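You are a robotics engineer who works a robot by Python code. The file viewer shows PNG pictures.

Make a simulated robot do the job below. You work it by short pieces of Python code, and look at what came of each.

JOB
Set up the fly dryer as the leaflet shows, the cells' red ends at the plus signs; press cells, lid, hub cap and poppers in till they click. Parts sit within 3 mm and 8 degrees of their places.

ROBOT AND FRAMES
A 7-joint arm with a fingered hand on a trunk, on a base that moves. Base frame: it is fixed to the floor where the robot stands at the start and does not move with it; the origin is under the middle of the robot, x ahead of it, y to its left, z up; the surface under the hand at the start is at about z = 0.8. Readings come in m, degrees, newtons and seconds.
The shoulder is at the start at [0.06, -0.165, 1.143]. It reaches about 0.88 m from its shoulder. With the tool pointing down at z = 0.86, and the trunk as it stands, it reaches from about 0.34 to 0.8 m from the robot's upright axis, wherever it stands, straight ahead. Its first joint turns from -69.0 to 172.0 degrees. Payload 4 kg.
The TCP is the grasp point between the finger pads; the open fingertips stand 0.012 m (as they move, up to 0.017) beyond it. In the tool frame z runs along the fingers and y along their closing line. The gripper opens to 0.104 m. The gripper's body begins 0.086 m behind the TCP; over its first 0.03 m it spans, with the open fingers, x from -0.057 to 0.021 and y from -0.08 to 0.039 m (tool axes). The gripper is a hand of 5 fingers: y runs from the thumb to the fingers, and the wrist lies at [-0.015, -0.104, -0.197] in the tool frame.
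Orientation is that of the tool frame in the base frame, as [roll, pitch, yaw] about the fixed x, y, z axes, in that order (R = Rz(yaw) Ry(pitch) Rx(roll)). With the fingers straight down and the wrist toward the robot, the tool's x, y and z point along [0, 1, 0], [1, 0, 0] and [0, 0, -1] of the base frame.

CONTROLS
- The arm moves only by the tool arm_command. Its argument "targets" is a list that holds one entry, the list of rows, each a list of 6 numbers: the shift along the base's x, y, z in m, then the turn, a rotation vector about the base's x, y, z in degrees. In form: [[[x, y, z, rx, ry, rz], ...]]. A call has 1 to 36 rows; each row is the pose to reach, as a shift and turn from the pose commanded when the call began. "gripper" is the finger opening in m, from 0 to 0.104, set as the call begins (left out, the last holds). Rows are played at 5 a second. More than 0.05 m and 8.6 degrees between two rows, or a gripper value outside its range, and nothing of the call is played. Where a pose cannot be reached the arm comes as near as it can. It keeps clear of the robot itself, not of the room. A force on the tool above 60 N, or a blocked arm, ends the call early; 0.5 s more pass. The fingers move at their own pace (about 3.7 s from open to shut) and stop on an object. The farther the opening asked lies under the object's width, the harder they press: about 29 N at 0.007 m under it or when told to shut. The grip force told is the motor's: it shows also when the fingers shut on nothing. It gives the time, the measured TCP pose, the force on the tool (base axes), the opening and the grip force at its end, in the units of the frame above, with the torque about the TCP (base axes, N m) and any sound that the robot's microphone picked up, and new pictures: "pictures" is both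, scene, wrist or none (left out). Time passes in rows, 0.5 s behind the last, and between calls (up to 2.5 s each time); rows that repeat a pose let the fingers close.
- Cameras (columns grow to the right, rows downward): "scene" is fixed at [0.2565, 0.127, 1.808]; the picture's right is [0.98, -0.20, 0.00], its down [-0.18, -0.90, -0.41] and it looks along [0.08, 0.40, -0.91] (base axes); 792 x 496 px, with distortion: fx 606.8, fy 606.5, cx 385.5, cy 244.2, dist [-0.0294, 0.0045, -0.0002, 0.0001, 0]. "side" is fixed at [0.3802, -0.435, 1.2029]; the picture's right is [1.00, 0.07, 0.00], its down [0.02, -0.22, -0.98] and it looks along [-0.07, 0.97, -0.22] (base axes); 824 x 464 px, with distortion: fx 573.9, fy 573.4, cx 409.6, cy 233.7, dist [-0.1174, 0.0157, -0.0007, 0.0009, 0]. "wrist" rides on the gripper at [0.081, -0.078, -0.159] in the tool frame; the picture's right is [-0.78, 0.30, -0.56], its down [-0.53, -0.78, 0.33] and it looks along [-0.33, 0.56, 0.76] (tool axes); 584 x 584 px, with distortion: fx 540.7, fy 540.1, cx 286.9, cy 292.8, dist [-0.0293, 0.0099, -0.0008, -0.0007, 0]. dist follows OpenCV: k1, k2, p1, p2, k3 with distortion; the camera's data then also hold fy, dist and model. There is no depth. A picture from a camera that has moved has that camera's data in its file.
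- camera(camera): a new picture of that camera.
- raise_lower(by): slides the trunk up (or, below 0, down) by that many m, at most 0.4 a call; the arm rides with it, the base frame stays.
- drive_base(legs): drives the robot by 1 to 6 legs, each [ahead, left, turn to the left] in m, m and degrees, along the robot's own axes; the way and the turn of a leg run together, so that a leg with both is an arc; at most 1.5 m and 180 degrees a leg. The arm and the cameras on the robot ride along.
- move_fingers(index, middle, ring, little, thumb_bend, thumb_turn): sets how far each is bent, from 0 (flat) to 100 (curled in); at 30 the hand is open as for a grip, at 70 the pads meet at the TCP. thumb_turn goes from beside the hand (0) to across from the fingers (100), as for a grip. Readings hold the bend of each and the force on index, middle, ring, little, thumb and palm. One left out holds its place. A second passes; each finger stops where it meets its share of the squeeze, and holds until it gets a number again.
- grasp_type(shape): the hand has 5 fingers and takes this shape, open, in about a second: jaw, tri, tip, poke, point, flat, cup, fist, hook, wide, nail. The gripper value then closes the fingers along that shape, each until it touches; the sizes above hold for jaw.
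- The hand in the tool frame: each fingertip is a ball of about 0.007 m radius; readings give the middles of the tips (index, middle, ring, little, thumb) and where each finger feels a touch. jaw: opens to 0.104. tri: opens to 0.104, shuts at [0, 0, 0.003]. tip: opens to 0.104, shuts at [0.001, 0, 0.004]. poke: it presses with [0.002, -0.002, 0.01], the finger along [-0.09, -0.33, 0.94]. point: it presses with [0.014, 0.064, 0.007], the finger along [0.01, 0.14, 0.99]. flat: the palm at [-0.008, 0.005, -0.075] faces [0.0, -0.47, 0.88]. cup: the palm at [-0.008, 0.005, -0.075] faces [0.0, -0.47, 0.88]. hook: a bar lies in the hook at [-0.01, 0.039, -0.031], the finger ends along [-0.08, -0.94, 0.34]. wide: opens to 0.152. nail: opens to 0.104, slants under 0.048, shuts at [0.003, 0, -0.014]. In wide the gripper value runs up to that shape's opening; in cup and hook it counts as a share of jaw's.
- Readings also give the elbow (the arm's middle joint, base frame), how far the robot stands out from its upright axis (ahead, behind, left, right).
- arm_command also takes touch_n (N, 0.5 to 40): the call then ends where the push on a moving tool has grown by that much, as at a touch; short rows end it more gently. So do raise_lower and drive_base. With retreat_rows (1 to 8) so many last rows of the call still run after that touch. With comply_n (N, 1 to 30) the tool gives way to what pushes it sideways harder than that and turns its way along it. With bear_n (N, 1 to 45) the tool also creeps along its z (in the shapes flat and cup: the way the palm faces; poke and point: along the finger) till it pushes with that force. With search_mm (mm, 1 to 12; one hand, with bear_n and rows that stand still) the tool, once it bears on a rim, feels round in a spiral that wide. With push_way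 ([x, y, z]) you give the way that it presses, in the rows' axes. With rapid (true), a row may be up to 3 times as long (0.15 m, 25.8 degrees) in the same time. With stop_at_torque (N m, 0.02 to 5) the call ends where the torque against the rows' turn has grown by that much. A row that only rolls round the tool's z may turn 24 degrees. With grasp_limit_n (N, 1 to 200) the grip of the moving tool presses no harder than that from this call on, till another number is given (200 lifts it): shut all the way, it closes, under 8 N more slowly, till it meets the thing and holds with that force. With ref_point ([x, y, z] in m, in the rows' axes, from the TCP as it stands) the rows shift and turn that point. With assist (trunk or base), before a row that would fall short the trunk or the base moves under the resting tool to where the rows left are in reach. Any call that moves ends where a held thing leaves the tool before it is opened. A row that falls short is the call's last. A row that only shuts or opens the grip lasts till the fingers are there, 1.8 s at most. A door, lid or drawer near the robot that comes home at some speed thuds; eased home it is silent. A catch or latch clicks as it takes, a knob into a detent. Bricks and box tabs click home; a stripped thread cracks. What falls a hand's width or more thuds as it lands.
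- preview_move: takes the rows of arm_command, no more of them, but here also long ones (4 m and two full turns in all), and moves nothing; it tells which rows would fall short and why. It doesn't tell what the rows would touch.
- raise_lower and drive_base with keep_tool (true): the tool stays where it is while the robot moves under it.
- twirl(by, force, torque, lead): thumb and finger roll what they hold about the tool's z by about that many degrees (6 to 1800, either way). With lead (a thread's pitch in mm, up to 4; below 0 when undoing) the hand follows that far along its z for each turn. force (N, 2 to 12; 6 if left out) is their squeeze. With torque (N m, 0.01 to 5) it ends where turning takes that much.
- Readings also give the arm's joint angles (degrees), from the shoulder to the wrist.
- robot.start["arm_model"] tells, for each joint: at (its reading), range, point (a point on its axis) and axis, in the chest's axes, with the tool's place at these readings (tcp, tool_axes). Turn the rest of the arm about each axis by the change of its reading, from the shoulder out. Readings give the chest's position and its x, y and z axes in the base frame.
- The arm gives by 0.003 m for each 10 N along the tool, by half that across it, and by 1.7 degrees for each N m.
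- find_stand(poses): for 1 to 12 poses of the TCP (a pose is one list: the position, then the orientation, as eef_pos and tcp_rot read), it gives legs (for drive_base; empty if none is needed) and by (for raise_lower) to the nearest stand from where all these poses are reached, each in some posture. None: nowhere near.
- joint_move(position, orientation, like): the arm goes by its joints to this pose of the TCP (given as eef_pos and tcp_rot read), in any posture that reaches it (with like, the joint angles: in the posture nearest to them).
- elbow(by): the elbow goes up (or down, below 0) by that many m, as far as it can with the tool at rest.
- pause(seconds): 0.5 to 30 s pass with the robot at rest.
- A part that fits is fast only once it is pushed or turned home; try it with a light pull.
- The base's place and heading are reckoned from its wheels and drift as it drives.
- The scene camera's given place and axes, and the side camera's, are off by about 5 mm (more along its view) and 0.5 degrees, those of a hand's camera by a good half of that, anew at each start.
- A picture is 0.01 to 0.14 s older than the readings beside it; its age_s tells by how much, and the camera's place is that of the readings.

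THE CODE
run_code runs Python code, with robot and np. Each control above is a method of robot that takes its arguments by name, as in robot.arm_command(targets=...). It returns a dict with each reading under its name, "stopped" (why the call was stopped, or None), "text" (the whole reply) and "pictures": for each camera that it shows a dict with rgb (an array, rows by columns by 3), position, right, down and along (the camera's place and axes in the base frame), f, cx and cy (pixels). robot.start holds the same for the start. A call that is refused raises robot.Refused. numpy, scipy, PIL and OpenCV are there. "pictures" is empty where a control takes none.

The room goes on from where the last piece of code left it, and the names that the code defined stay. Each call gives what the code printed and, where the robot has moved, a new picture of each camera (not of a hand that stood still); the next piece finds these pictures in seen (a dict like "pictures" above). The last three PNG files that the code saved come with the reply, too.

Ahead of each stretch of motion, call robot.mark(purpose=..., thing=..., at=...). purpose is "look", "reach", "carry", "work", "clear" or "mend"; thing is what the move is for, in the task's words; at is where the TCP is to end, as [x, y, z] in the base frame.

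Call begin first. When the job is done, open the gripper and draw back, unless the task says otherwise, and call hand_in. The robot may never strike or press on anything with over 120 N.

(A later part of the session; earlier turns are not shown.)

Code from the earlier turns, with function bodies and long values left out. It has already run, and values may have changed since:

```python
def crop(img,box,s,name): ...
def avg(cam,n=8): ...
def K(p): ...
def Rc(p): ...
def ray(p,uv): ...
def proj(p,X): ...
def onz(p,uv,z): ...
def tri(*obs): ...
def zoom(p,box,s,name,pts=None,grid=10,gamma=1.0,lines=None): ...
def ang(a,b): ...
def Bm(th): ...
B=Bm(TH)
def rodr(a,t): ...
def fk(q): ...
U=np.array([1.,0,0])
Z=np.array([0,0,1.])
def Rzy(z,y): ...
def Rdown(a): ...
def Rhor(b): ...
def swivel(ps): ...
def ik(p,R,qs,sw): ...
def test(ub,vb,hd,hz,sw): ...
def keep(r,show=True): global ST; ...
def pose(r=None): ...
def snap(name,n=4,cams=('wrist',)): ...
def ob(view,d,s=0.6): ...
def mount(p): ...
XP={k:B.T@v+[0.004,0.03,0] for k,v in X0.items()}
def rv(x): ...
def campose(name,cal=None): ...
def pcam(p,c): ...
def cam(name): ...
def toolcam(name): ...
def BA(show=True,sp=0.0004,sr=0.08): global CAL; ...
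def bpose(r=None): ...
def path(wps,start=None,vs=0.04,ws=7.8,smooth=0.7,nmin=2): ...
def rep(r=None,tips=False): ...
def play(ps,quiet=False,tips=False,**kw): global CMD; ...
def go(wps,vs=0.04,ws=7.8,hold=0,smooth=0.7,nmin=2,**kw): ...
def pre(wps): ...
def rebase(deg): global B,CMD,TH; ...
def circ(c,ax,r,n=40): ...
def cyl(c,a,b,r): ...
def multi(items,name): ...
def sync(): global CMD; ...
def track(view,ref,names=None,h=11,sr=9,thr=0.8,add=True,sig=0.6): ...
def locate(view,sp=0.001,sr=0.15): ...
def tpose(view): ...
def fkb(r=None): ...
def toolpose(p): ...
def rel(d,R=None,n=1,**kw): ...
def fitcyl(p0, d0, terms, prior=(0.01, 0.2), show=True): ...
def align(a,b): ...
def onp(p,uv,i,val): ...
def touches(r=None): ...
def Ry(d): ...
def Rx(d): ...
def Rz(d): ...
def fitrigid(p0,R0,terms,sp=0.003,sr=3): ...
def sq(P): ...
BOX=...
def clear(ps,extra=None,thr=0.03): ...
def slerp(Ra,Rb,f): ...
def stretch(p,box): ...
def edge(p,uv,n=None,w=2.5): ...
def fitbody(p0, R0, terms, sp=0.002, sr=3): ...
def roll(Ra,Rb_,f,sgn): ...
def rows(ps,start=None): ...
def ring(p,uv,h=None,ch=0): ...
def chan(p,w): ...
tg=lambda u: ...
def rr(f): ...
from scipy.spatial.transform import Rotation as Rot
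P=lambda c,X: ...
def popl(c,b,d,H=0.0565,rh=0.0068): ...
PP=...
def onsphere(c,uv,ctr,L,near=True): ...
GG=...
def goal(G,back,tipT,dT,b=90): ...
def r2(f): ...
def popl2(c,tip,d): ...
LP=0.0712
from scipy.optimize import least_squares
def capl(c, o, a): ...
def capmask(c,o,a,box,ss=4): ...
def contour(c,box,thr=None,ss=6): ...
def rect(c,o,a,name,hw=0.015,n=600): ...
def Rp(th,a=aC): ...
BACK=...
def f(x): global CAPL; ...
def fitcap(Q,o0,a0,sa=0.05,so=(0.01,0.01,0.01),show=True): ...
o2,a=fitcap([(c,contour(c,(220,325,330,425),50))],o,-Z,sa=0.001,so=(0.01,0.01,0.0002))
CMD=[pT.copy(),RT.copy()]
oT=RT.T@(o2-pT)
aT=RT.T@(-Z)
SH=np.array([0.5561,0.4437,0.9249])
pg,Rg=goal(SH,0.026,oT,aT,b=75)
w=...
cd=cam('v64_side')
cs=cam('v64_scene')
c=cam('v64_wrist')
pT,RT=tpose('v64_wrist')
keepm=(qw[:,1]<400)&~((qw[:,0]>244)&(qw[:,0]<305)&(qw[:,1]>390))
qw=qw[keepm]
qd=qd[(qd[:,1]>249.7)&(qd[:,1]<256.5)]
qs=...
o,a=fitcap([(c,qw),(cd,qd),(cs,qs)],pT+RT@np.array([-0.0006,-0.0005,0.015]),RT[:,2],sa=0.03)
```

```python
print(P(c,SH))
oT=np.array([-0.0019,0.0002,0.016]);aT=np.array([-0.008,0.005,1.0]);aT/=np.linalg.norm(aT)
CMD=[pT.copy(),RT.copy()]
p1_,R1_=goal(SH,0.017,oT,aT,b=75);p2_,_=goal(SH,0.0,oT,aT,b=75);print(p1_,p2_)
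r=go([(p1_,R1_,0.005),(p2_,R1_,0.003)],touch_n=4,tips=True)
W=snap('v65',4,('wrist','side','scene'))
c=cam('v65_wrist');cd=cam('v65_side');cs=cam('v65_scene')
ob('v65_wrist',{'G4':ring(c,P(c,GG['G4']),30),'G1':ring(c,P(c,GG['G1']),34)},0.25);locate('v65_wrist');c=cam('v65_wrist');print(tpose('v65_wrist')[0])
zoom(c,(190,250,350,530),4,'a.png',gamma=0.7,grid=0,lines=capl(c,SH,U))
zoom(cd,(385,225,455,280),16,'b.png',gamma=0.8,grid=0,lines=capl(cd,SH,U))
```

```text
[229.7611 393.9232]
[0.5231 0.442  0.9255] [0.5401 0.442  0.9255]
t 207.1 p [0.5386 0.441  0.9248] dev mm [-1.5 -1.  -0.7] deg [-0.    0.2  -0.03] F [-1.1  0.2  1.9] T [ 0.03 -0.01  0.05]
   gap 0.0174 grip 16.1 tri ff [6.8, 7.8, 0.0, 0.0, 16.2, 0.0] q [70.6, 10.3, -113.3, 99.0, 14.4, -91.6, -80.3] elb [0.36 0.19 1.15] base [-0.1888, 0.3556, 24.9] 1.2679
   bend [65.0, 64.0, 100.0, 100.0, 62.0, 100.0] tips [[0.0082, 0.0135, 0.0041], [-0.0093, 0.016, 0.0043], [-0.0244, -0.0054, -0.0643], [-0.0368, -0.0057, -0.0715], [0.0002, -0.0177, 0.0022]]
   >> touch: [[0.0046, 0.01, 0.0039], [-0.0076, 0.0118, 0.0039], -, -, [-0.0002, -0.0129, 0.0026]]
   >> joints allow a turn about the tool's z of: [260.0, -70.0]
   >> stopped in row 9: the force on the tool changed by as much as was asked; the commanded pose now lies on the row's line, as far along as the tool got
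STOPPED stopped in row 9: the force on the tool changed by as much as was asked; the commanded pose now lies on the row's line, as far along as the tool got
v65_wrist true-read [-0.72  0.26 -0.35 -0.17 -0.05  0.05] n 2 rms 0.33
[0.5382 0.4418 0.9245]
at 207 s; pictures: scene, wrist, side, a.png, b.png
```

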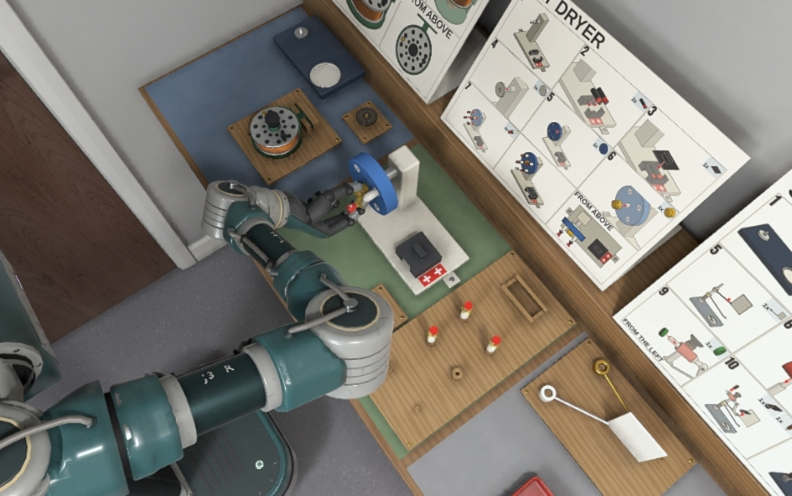

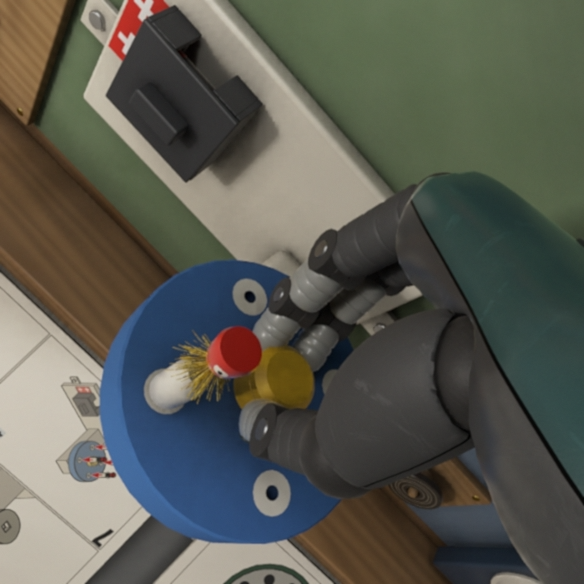

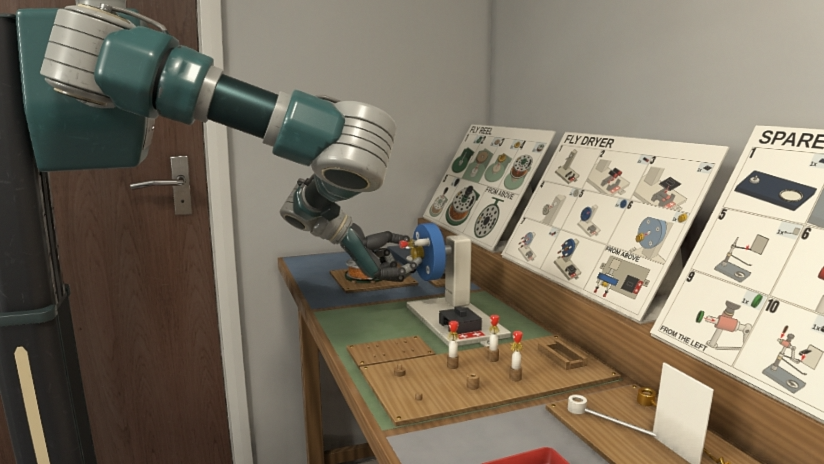

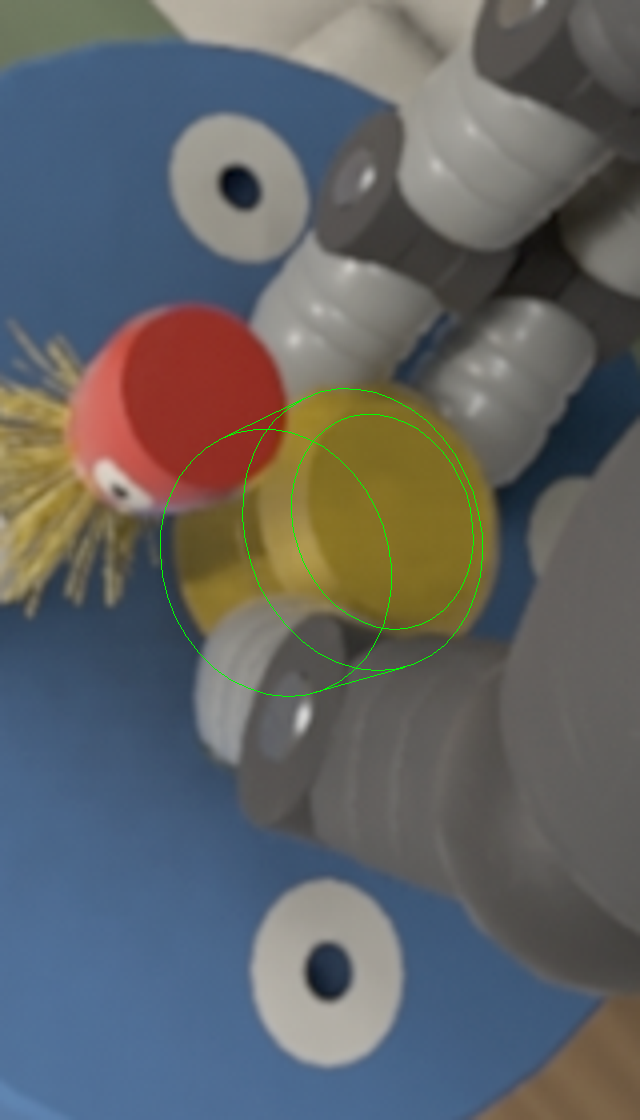

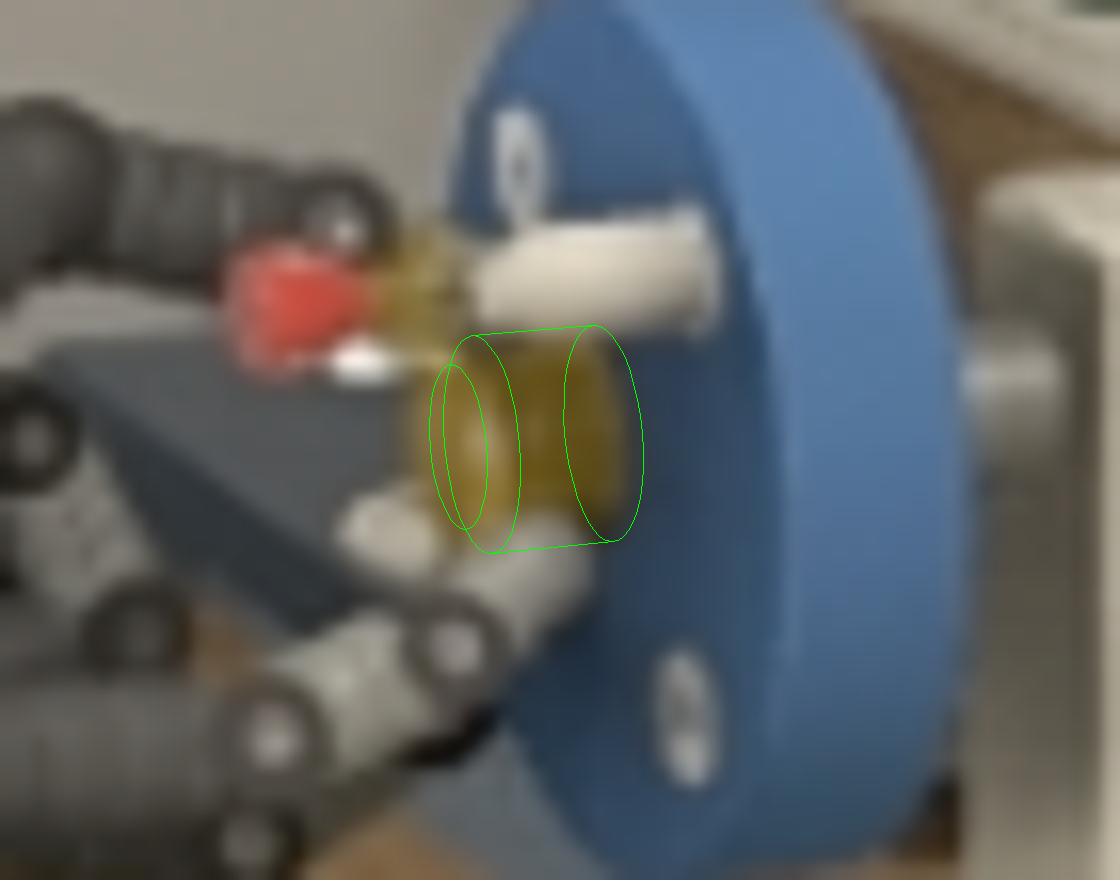

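```python
CMD=list(tpose('v65_wrist'))
robot.mark(purpose='work',thing='hub cap',at=(B@(CMD[0]+U*0.003)).tolist())
r=go([(CMD[0]+U*0.008+Z*0.0005,None,0.0014)],hold=2,tips=True)
W=snap('v66',4,('wrist','side','scene'))
c=cam('v66_wrist');cd=cam('v66_side');cs=cam('v66_scene')
ob('v66_wrist',{'G4':ring(c,P(c,GG['G4']),30),'G1':ring(c,P(c,GG['G1']),34)},0.25);locate('v66_wrist');c=cam('v66_wrist');print(tpose('v66_wrist')[0])
zoom(c,(190,250,350,530),4,'a.png',gamma=0.7,grid=0,lines=capl(c,SH,U))
zoom(cd,(385,225,455,280),16,'b.png',gamma=0.8,grid=0,lines=capl(cd,SH,U))
```

```text
t 209.2 p [0.54   0.4407 0.9236] dev mm [-6.2 -1.1 -1.4] deg [ 0.28  0.15 -0.04] F [-11.2  -2.    4.1] T [-0.   -0.03 -0.01]
   gap 0.0178 grip 15.5 tri ff [7.9, 7.6, 0.0, 0.1, 18.0, 0.1] q [70.7, 10.2, -113.1, 98.1, 14.7, -90.8, -80.7] elb [0.36 0.19 1.15] base [-0.1889, 0.3555, 24.9] 1.2678
   bend [65.0, 65.0, 100.0, 100.0, 62.0, 100.0] tips [[0.008, 0.0126, 0.0042], [-0.009, 0.015, 0.0027], [-0.0244, -0.0054, -0.0643], [-0.0368, -0.0057, -0.0715], [0.0002, -0.0177, 0.0022]]
   >> mean force: [-8.95, -6.64, 4.0]
   >> touch: [[0.0052, 0.0097, 0.0043], [-0.0064, 0.0107, 0.003], -, -, [0.0003, -0.0128, 0.0029]]
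   >> joints allow a turn about the tool's z of: [260.0, -70.0]
   >> heard: snap
v66_wrist true-read [ 0.04  0.47 -0.02 -0.19 -0.06  0.06] n 2 rms 0.35
[0.5407 0.4419 0.9245]
at 209 s; pictures: scene, wrist, side, a.png, b.png
```

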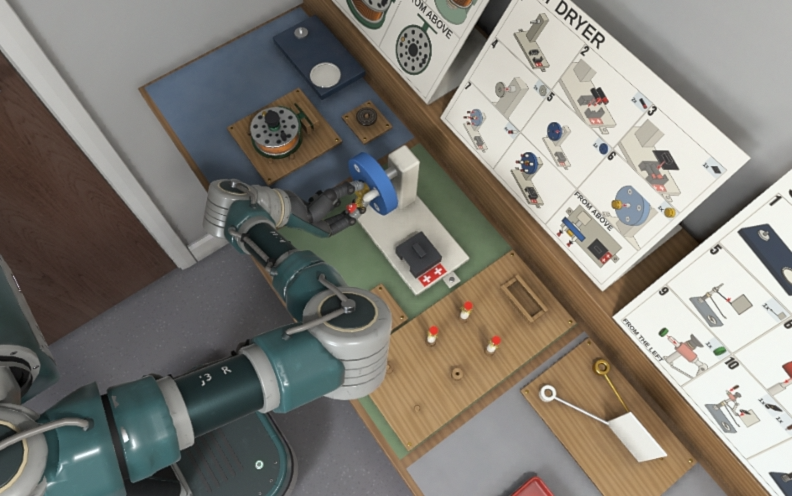

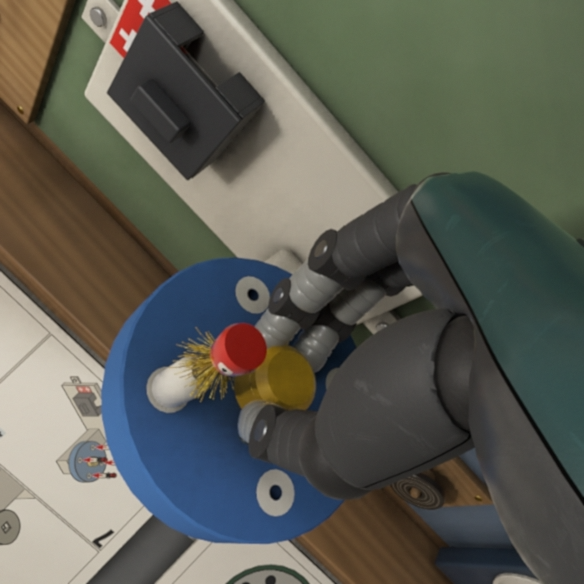

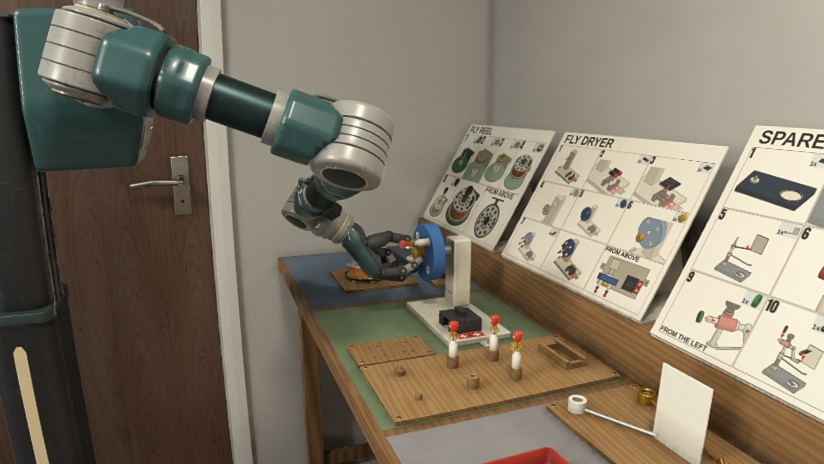

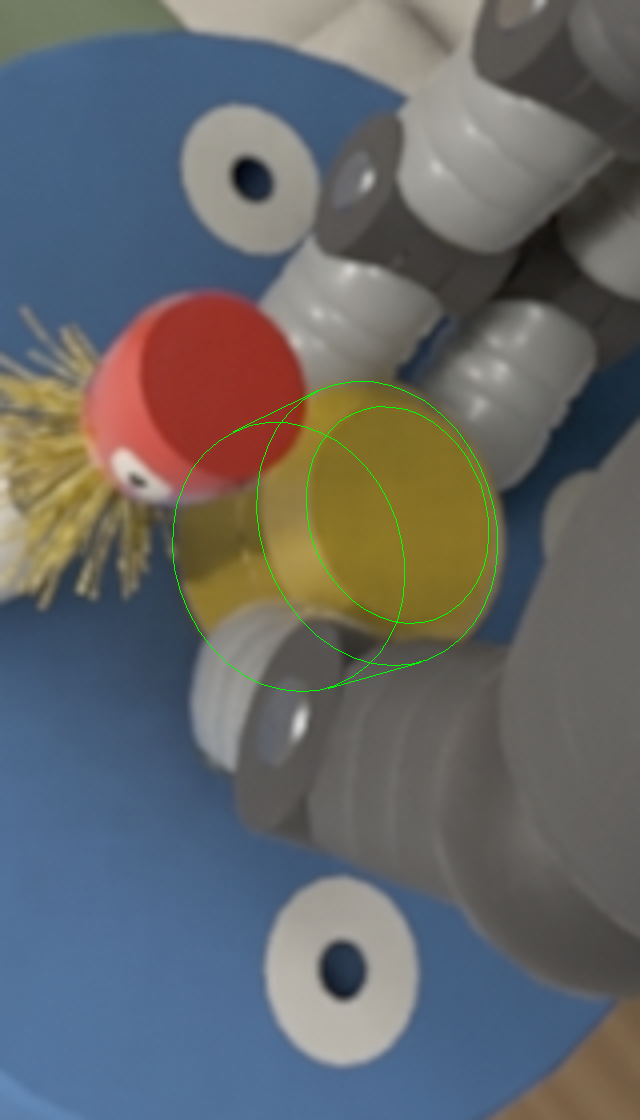

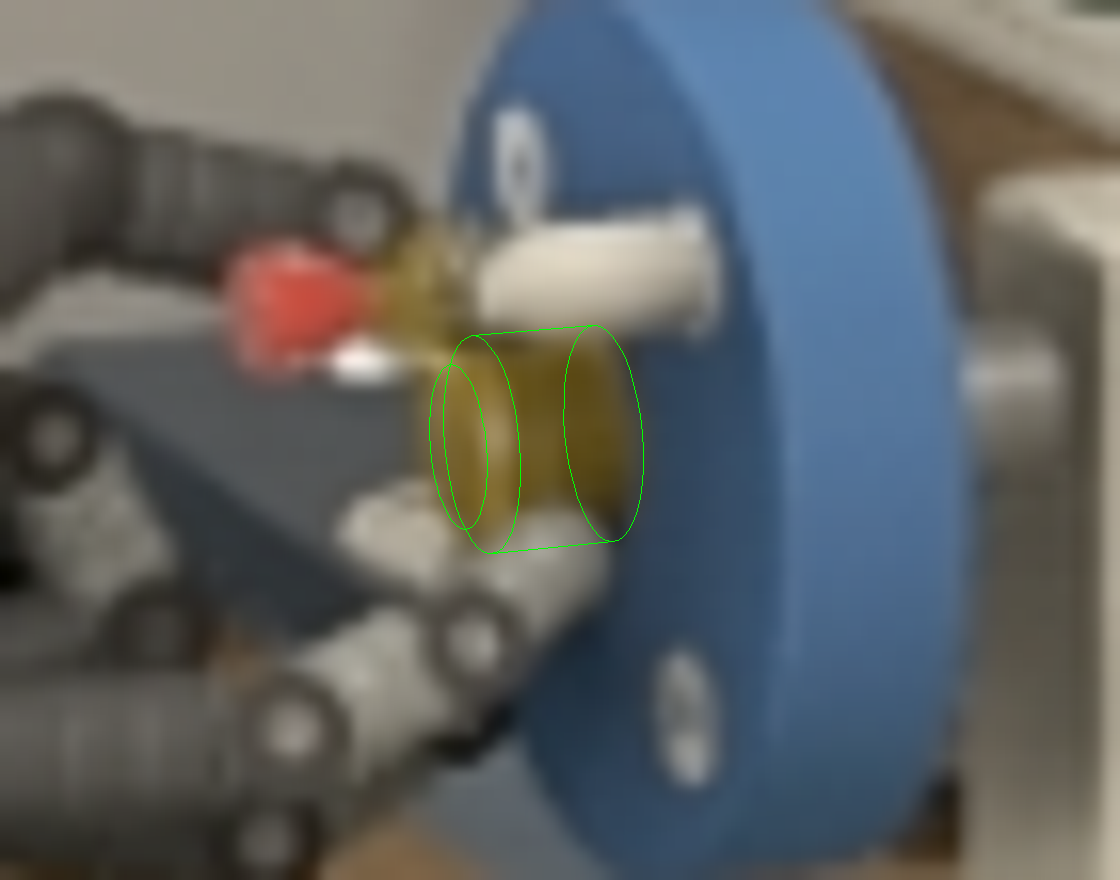

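```python
r=go([(CMD[0]-U*0.009+Z*0.0006,None,0.003)],hold=2,tips=True)
W=snap('v67',3,('wrist','side'))
c=cam('v67_wrist');cd=cam('v67_side')
ob('v67_wrist',{'G4':ring(c,P(c,GG['G4']),30),'G1':ring(c,P(c,GG['G1']),34)},0.25);locate('v67_wrist');c=cam('v67_wrist');print(tpose('v67_wrist')[0])
zoom(cd,(385,225,455,280),16,'b.png',gamma=0.8,grid=0,lines=capl(cd,SH,U))
```

```text
t 210.7 p [0.5393 0.441  0.9257] dev mm [ 2.1 -0.8  0.1] deg [ 0.28  0.05 -0.12] F [ 0.6 -0.7  0.3] T [-0.01  0.03 -0.03]
   gap 0.0174 grip 16.6 tri ff [7.1, 7.7, 0.0, 0.0, 15.2, 0.0] q [70.6, 10.3, -113.1, 99.0, 14.4, -91.6, -80.4] elb [0.36 0.19 1.15] base [-0.1886, 0.3557, 24.9] 1.2674
   bend [65.0, 64.0, 100.0, 100.0, 62.0, 100.0] tips [[0.008, 0.0126, 0.0042], [-0.0095, 0.0144, 0.0041], [-0.0244, -0.0054, -0.0643], [-0.0368, -0.0057, -0.0715], [0.0002, -0.0177, 0.0022]]
   >> mean force: [0.31, -0.07, 1.92]
   >> touch: [[0.0049, 0.0095, 0.0038], [-0.0072, 0.0109, 0.0038], -, -, [0.0004, -0.0123, 0.0033]]
   >> joints allow a turn about the tool's z of: [260.0, -70.0]
v67_wrist true-read [-0.4  -0.09 -1.12 -0.26 -0.06  0.06] n 2 rms 0.39
[0.5394 0.4417 0.9248]
at 211 s; pictures: scene, wrist, side, b.png
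```

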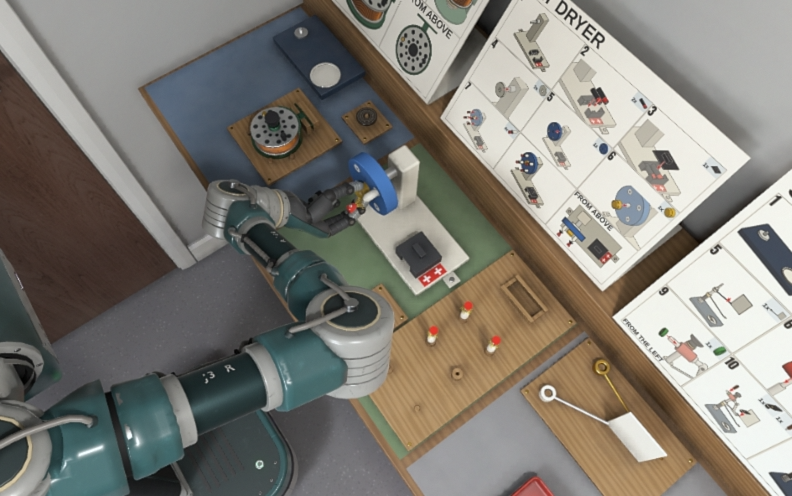

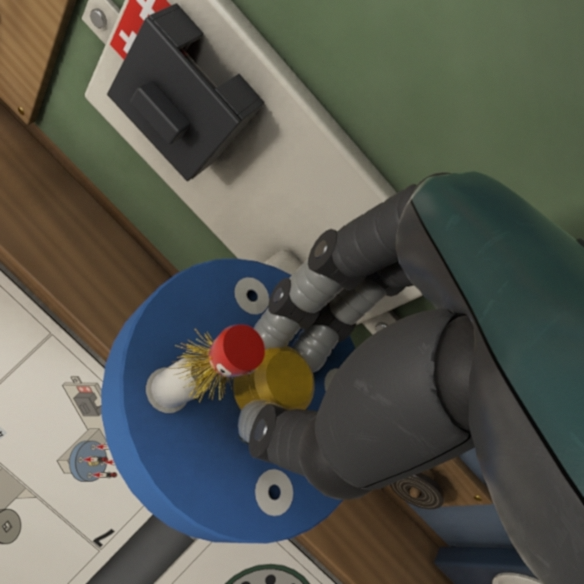

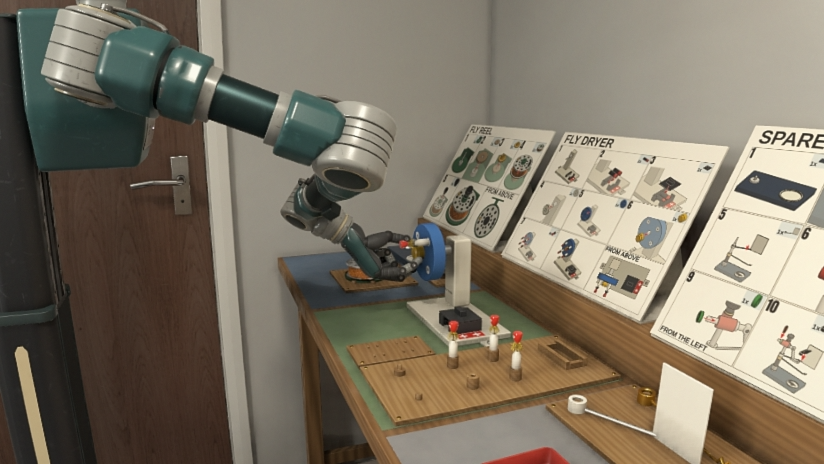

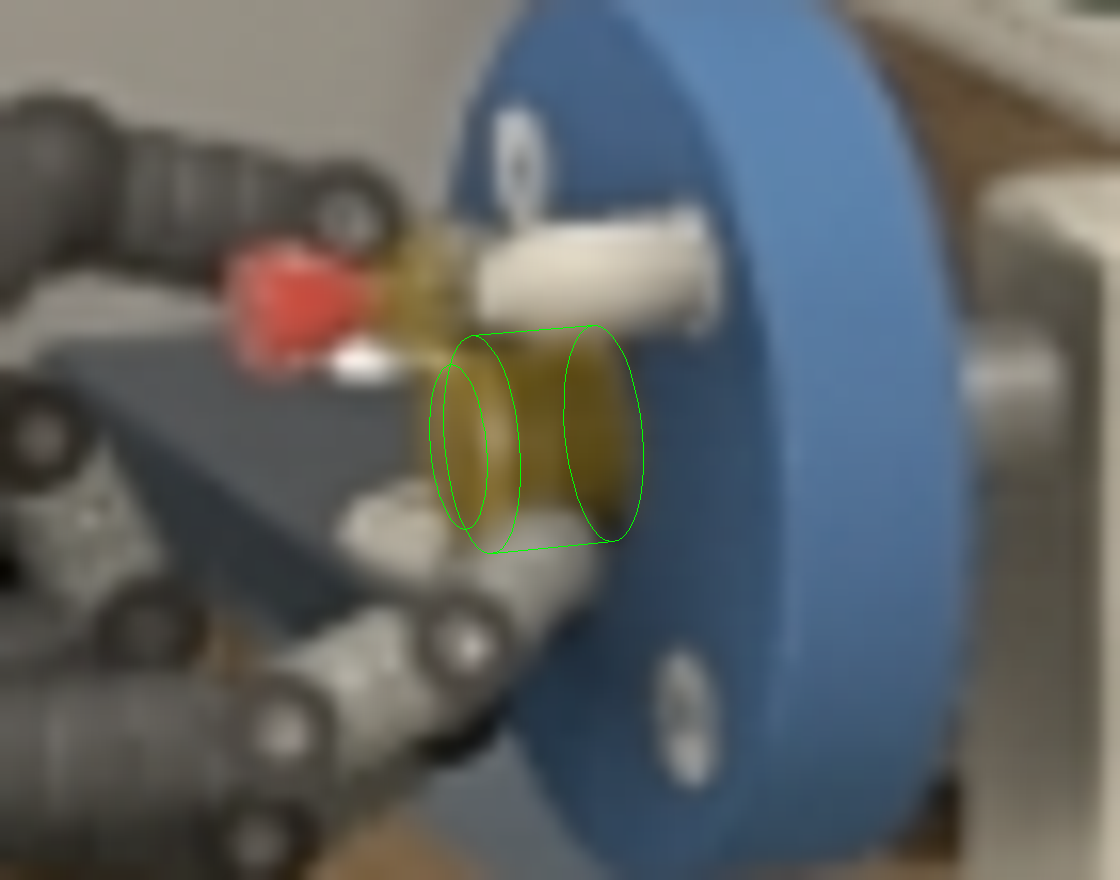

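```python
CMD=list(tpose('v67_wrist'))
tgt=np.array([0.474,0.443,0.926])
robot.mark(purpose='clear',thing='hub cap',at=(B@tgt).tolist())
r=rel(np.zeros(3),n=1,gripper=0.036)
r=go([(CMD[0]+[-0.015,0.001,0],None,0.01),(tgt,None,0.02)],tips=True)
W=snap('v68',6,('wrist','side','scene'))
c=cam('v68_wrist');cd=cam('v68_side');cs=cam('v68_scene')
ob('v68_wrist',{'G4':ring(c,P(c,GG['G4']),26),'G1':ring(c,P(c,GG['G1']),28)},0.25);locate('v68_wrist');c=cam('v68_wrist');print(tpose('v68_wrist')[0])
zoom(c,(70,290,290,500),5,'a.png',gamma=0.7,grid=10,lines=capl(c,SH,U)+popl2(c,GG['G2']+U*0.0152,U))
zoom(cd,(385,215,465,285),14,'b.png',gamma=0.8,grid=0,lines=capl(cd,SH,U)+popl2(cd,GG['G2']+U*0.0152,U))
```

```text
t 212.8 p [0.5382 0.4403 0.9254] dev mm [-1.2 -1.4  0.6] deg [ 0.32 -0.01 -0.05] F [ 0.1 -0.2 -0.2] T [0.02 0.02 0.  ]
   gap 0.035 grip 0.0 tri ff [0.1, 0.0, 0.0, 0.0, 0.0, 0.0] q [70.6, 10.3, -113.2, 99.2, 14.4, -91.8, -80.4] elb [0.35 0.19 1.15] base [-0.1888, 0.3556, 24.9] 1.2674
   >> mean force: [0.12, -0.17, 0.16]
   >> joints allow a turn about the tool's z of: [260.0, -70.0]
t 214.5 p [0.473  0.4412 0.9259] dev mm [-1.  -1.8 -0.1] deg [0.32 0.08 0.03] F [-0.2 -0.8  0.2] T [-0.03 -0.03  0.02]
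   gap 0.035 grip 0.1 tri ff [0.0, 0.1, 0.0, 0.1, 0.0, 0.0] q [67.7, 9.7, -114.9, 108.4, 12.1, -102.0, -76.3] elb [0.35 0.19 1.13] base [-0.1888, 0.3556, 24.9] 1.2674
   bend [56.0, 57.0, 95.0, 96.0, 57.0, 100.0] tips [[0.0082, 0.0245, 0.0042], [-0.0094, 0.0251, 0.0046], [-0.0255, -0.0068, -0.056], [-0.0362, -0.0081, -0.0627], [0.0002, -0.0261, 0.0031]]
   >> joints allow a turn about the tool's z of: [260.0, -60.0]
v68_wrist true-read [-0.67  0.95  0.82 -0.29 -0.06  0.07] n 2 rms 0.55
[0.4725 0.4428 0.9269]
at 214 s; pictures: scene, wrist, side, a.png, b.png
```

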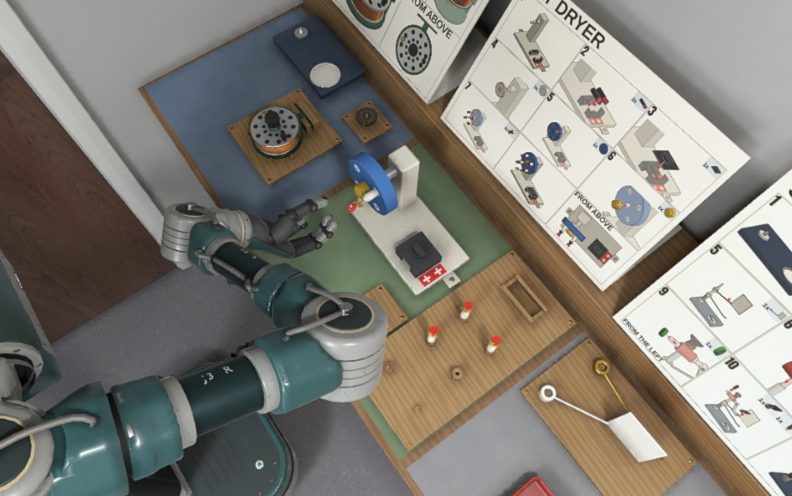

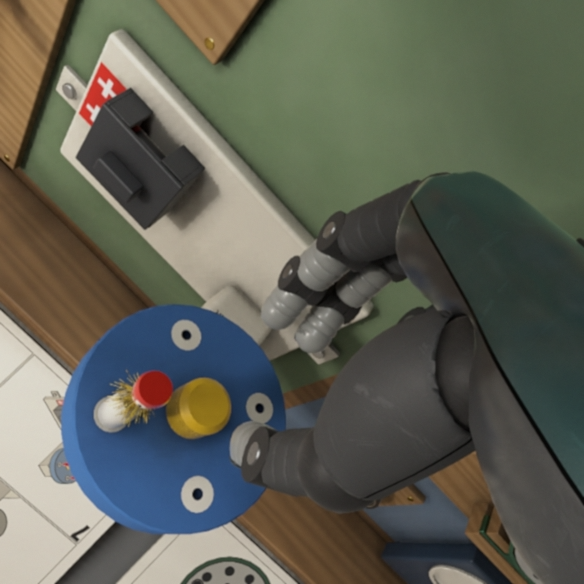

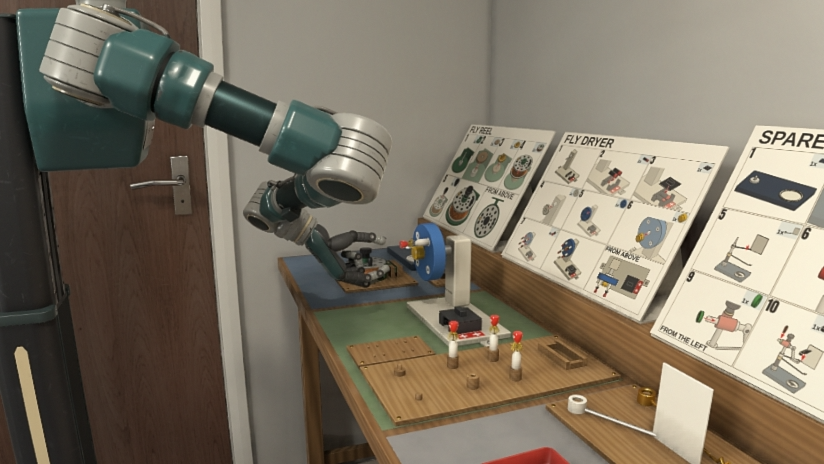

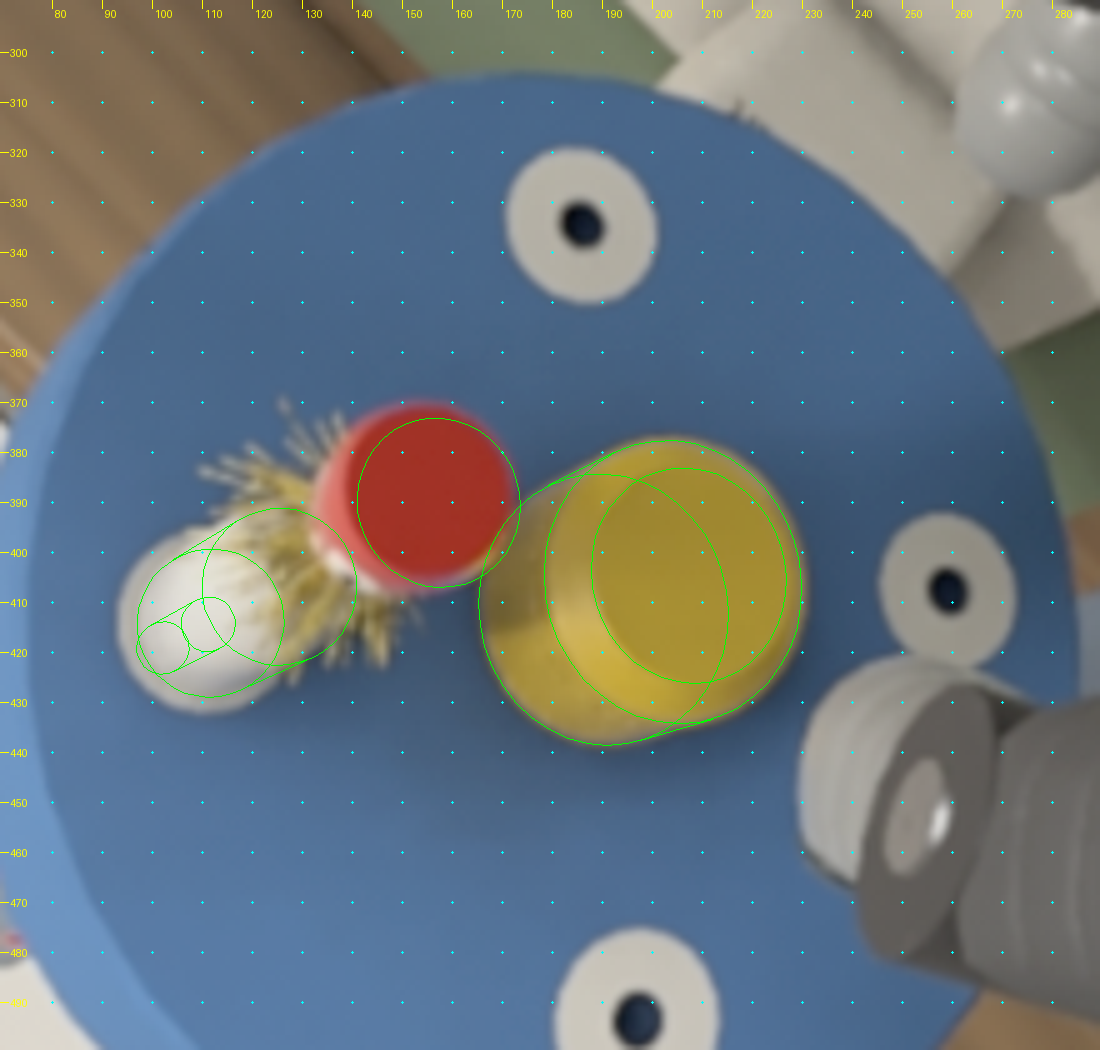

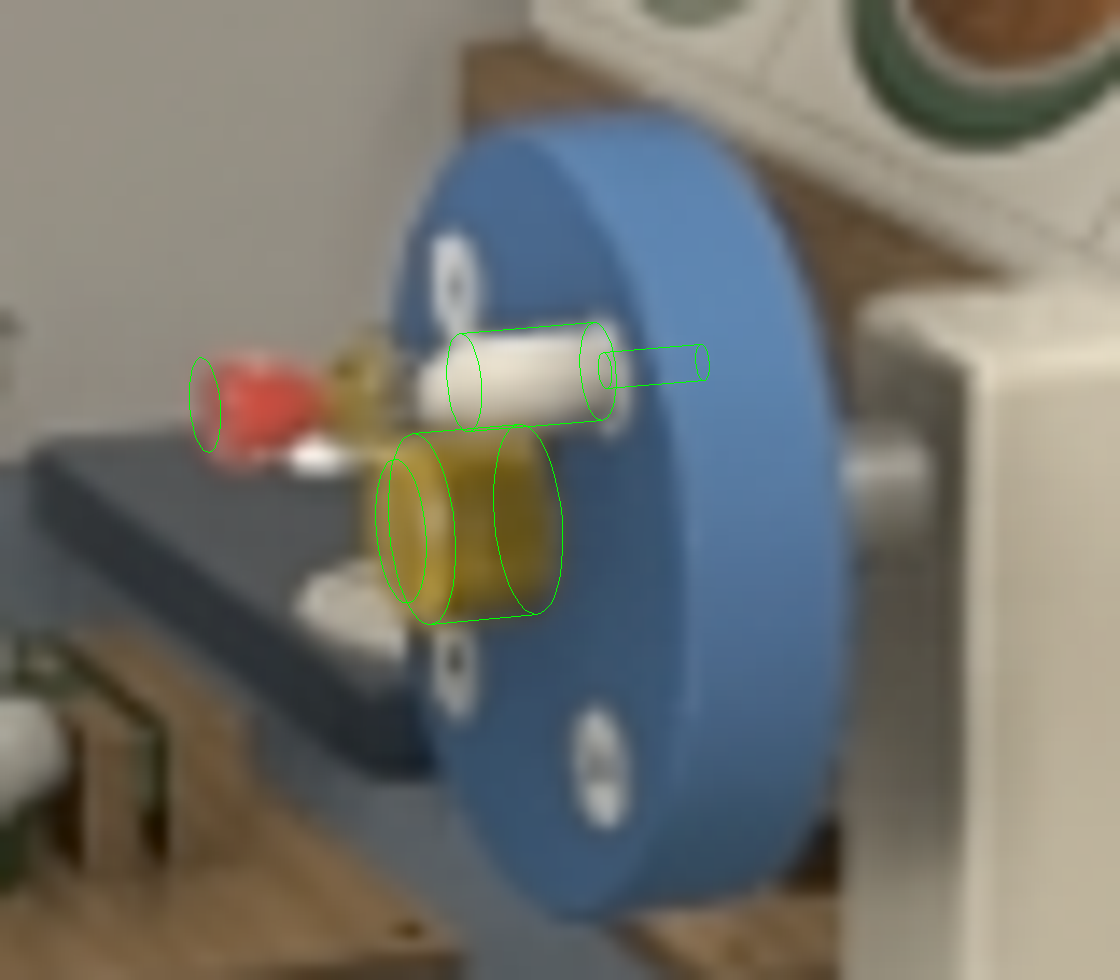

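```python
def eyeang(c,uvtop,uveye,d,plane,ref):
    h=onp(c,uvtop,*plane)
    e2=np.cross(d,ref)
    s=least_squares(lambda x:np.r_[P(c,h+d*x[1]+x[2]*(np.cos(x[0])*ref+np.sin(x[0])*e2))-uveye,(x[1]-0.0048)/0.0003,(x[2]-0.0068)/0.0003],[0,0.0048,0.0068],x_scale=[.1,.001,.001])
    return np.degrees(s.x[0]),s.x[1:],s.fun[:2]
print('in wheel',eyeang(cam('v66_wrist'),(245.2,345.4),(223.9,369.9),U,(0,0.5001),Z))
print('socket p3',eyeang(cam('v43_wrist'),(249.3,387.6),(236.8,404.2),-Z,(2,0.8803),-U))
print('socket p2',eyeang(cam('v43_wrist'),(174.6,163.6),(163.3,180.0),-Z,(2,0.8803),-U))
print('socket p1',eyeang(cam('v43_wrist'),(92.0,290.5),(78.3,310.4),-Z,(2,0.8803),-U))
for k in ['G1','G3','G4']: print(k,onp(cam('v68_wrist'),ring(c,P(c,GG[k]),26),0,0.5561))
BOX['cap2']=[0.538,0.556,0.4307,0.4567,0.912,0.938]
CMD=list(tpose('v68_wrist'))
def pose_path(f,b,a):  # f=0 at the wheel with roll b, f=1 at the board with yaw a
    return roll(Rhor(90),Rdown(0),f,+1)@Rz((b-90)*(1-f)-a*f)
print(np.abs(pose_path(0,75,-40)-Rhor(75)).max(),np.abs(pose_path(1,75,-40)-Rdown(-40)).max())
A4=-35
g=np.array([*PP['p4'],0.844])-Rdown(A4)@np.array([0.0,0.002,0])
wA=[(np.array([0.462,0.39,0.945]),pose_path(0.17,75,A4)),(np.array([0.47,0.31,0.96]),pose_path(0.4,75,A4)),(np.array([0.49,0.26,0.962]),pose_path(0.55,75,A4))]
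wB=[(np.array([0.535,0.18,0.95]),pose_path(0.78,75,A4)),(g+Z*0.061,Rdown(A4))]
clear(path(wA+wB),BACK);clear([(g,Rdown(A4))],BACK)
clear([goal(GG['G4'],-0.016,np.array([0.001,0.003,0.033]),Z,b=90-A4)],BACK)
pre(wA)
```

```text
in wheel (np.float64(-6.534180804804119), array([0.0048, 0.0069]), array([ 0.1825, -0.2251]))
socket p3 (np.float64(2.8511673399255346), array([0.0048, 0.0068]), array([-0.0746,  0.1138]))
socket p2 (np.float64(-0.5663965743466471), array([0.0048, 0.0069]), array([ 0.1768, -0.2501]))
socket p1 (np.float64(-0.20581231416709636), array([0.0048, 0.0069]), array([ 0.2176, -0.3698]))
G1 [0.5561 0.4707 0.9518]
G3 [0.5561 0.4713 0.9016]
G4 [0.5561 0.4167 0.8977]
1.1102230246251565e-16 2.688492983793367e-09
clearance (m,row,sphere): {'q2': (0.0174, 1, 2), 'p4': (0.0152, 29, 1)} rows 30
clearance (m,row,sphere): {'table': (0.03, 0, 0), 'p1': (0.0276, 0, 13), 'p4': (0.0044, 0, 10), 'boards': (0.023, 0, 0)} rows 1
clearance (m,row,sphere): {'shaft': (0.0243, 0, 1), 'wheel2': (0.0049, 0, 0), 'q2': (0.0051, 0, 12), 'cap2': (0.0193, 0, 1)} rows 1
18 every row is in reach
fingertips at the last pose, as now bent (base frame): [[0.338, 0.465, 0.948], [0.349, 0.464, 0.961], [0.31, 0.453, 1.017], [0.312, 0.454, 1.029], [0.328, 0.417, 0.964]]
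at 214 s; pictures: scene, wrist, side
```

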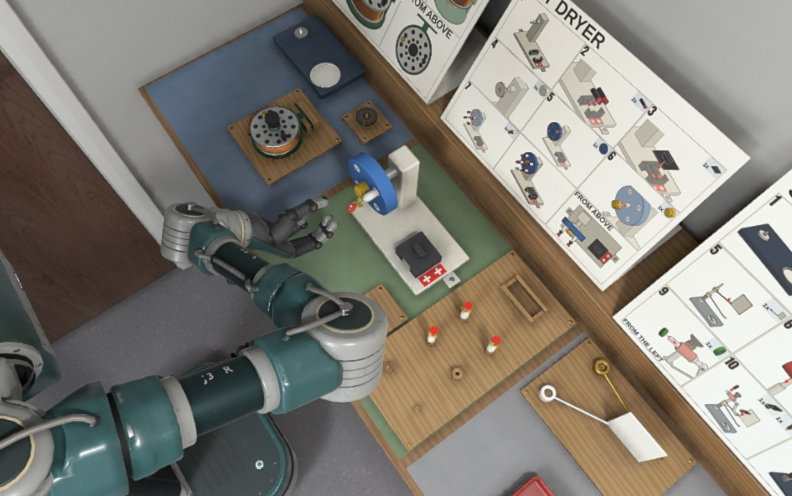

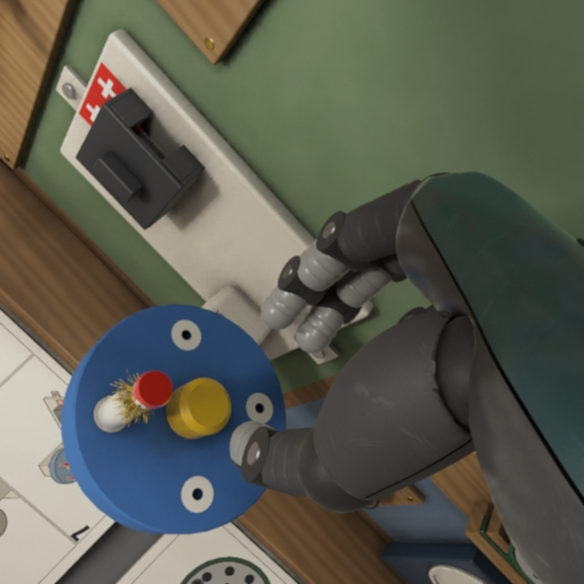

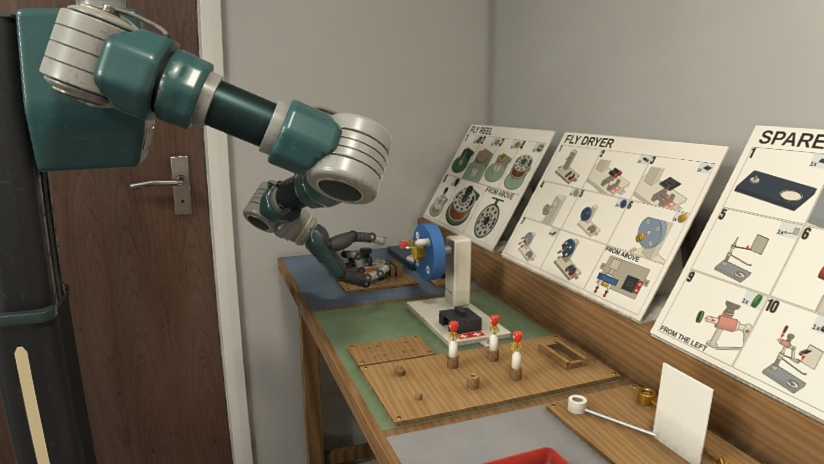

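```python
A4=-42
g=np.array([*PP['p4'],0.844])-Rdown(A4)@np.array([0.0,0.002,0])
wA=[(np.array([0.46,0.39,0.945]),pose_path(0.17,75,A4)),(np.array([0.47,0.31,0.96]),pose_path(0.4,75,A4)),(np.array([0.49,0.26,0.962]),pose_path(0.55,75,A4))]
wB=[(np.array([0.535,0.18,0.95]),pose_path(0.78,75,A4)),(g+Z*0.061,Rdown(A4))]
def pre2(W_):
    rw=[[*(B@(w[0]-CMD[0])),*np.degrees(B@Rot.from_matrix(w[1]@CMD[1].T).as_rotvec())] for w in W_]
    print(robot.preview_move(targets=[[[float(v) for v in r_] for r_ in rw]])['text'][:300])
pre2(wA+wB+[(g,Rdown(A4))])
robot.mark(purpose='reach',thing='popper',at=(B@g).tolist())
r=go(wA,gripper=0.030)
pre(wB)
r=go(wB,tips=True)
W=snap('v69',4,('wrist','side','scene'))
c=cam('v69_wrist');cd=cam('v69_side')
def popS(c,k): return popl2(c,np.array([*PP[k],0.8803-LP]),-Z)
zoom(c,(20,200,320,500),4,'a.png',lines=popS(c,'p4')+popS(c,'p2')+popS(c,'p1'),pts=[P(c,XP['sock3'])],gamma=0.7,grid=0)
```

```text
would fall short: row 5, 6 (row 5: joint 3, 7 at its end (1 is at the shoulder); short by 0.019 m and 68.0 degrees; another posture of the arm reaches the last pose; with assist the robot looks for a place from which the rows are in reach)
fingertips at the last pose, as now bent (base frame): [[0.4
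t 218.4 p [0.4895 0.2591 0.9613] dev mm [-0.5 -0.9 -0.7] deg [ 0.24  0.03 -0.07] F [-0.2  0.3  0.7] T [ 0.01 -0.04 -0.01]
   gap 0.0301 grip 0.0 tri ff [0.0, 0.1, 0.0, 0.0, 0.1, 0.0] q [44.9, 47.2, -70.8, 127.1, 4.8, -81.7, 7.9] elb [ 0.22 -0.    1.1 ] base [-0.1888, 0.3556, 24.9] 1.2671
   >> joints allow a turn about the tool's z of: [150.0, -230.0]
15 every row is in reach
fingertips at the last pose, as now bent (base frame): [[0.493, 0.359, 0.9], [0.488, 0.342, 0.9], [0.455, 0.335, 0.959], [0.451, 0.325, 0.966], [0.448, 0.364, 0.901]]
t 222.5 p [0.5774 0.1225 0.905 ] dev mm [ 0.5 -2.5  0. ] deg [ 0.16 -0.28 -0.15] F [-0.2  0.7 -0.9] T [ 0.   -0.04  0.  ]
   gap 0.0301 grip 0.1 tri ff [0.1, 0.0, 0.0, 0.0, 0.1, 0.2] q [35.0, 38.8, -37.4, 94.6, 15.0, -89.2, 70.6] elb [0.21 0.03 1.05] base [-0.1888, 0.3556, 24.9] 1.2679
   bend [58.0, 58.0, 95.0, 96.0, 58.0, 100.0] tips [[0.0084, 0.0215, 0.004], [-0.0085, 0.0223, 0.0036], [-0.0255, -0.0068, -0.056], [-0.0362, -0.0081, -0.0627], [-0.0002, -0.0221, 0.0031]]
   >> joints allow a turn about the tool's z of: [50.0, -170.0]
at 223 s; pictures: scene, wrist, side, a.png
```

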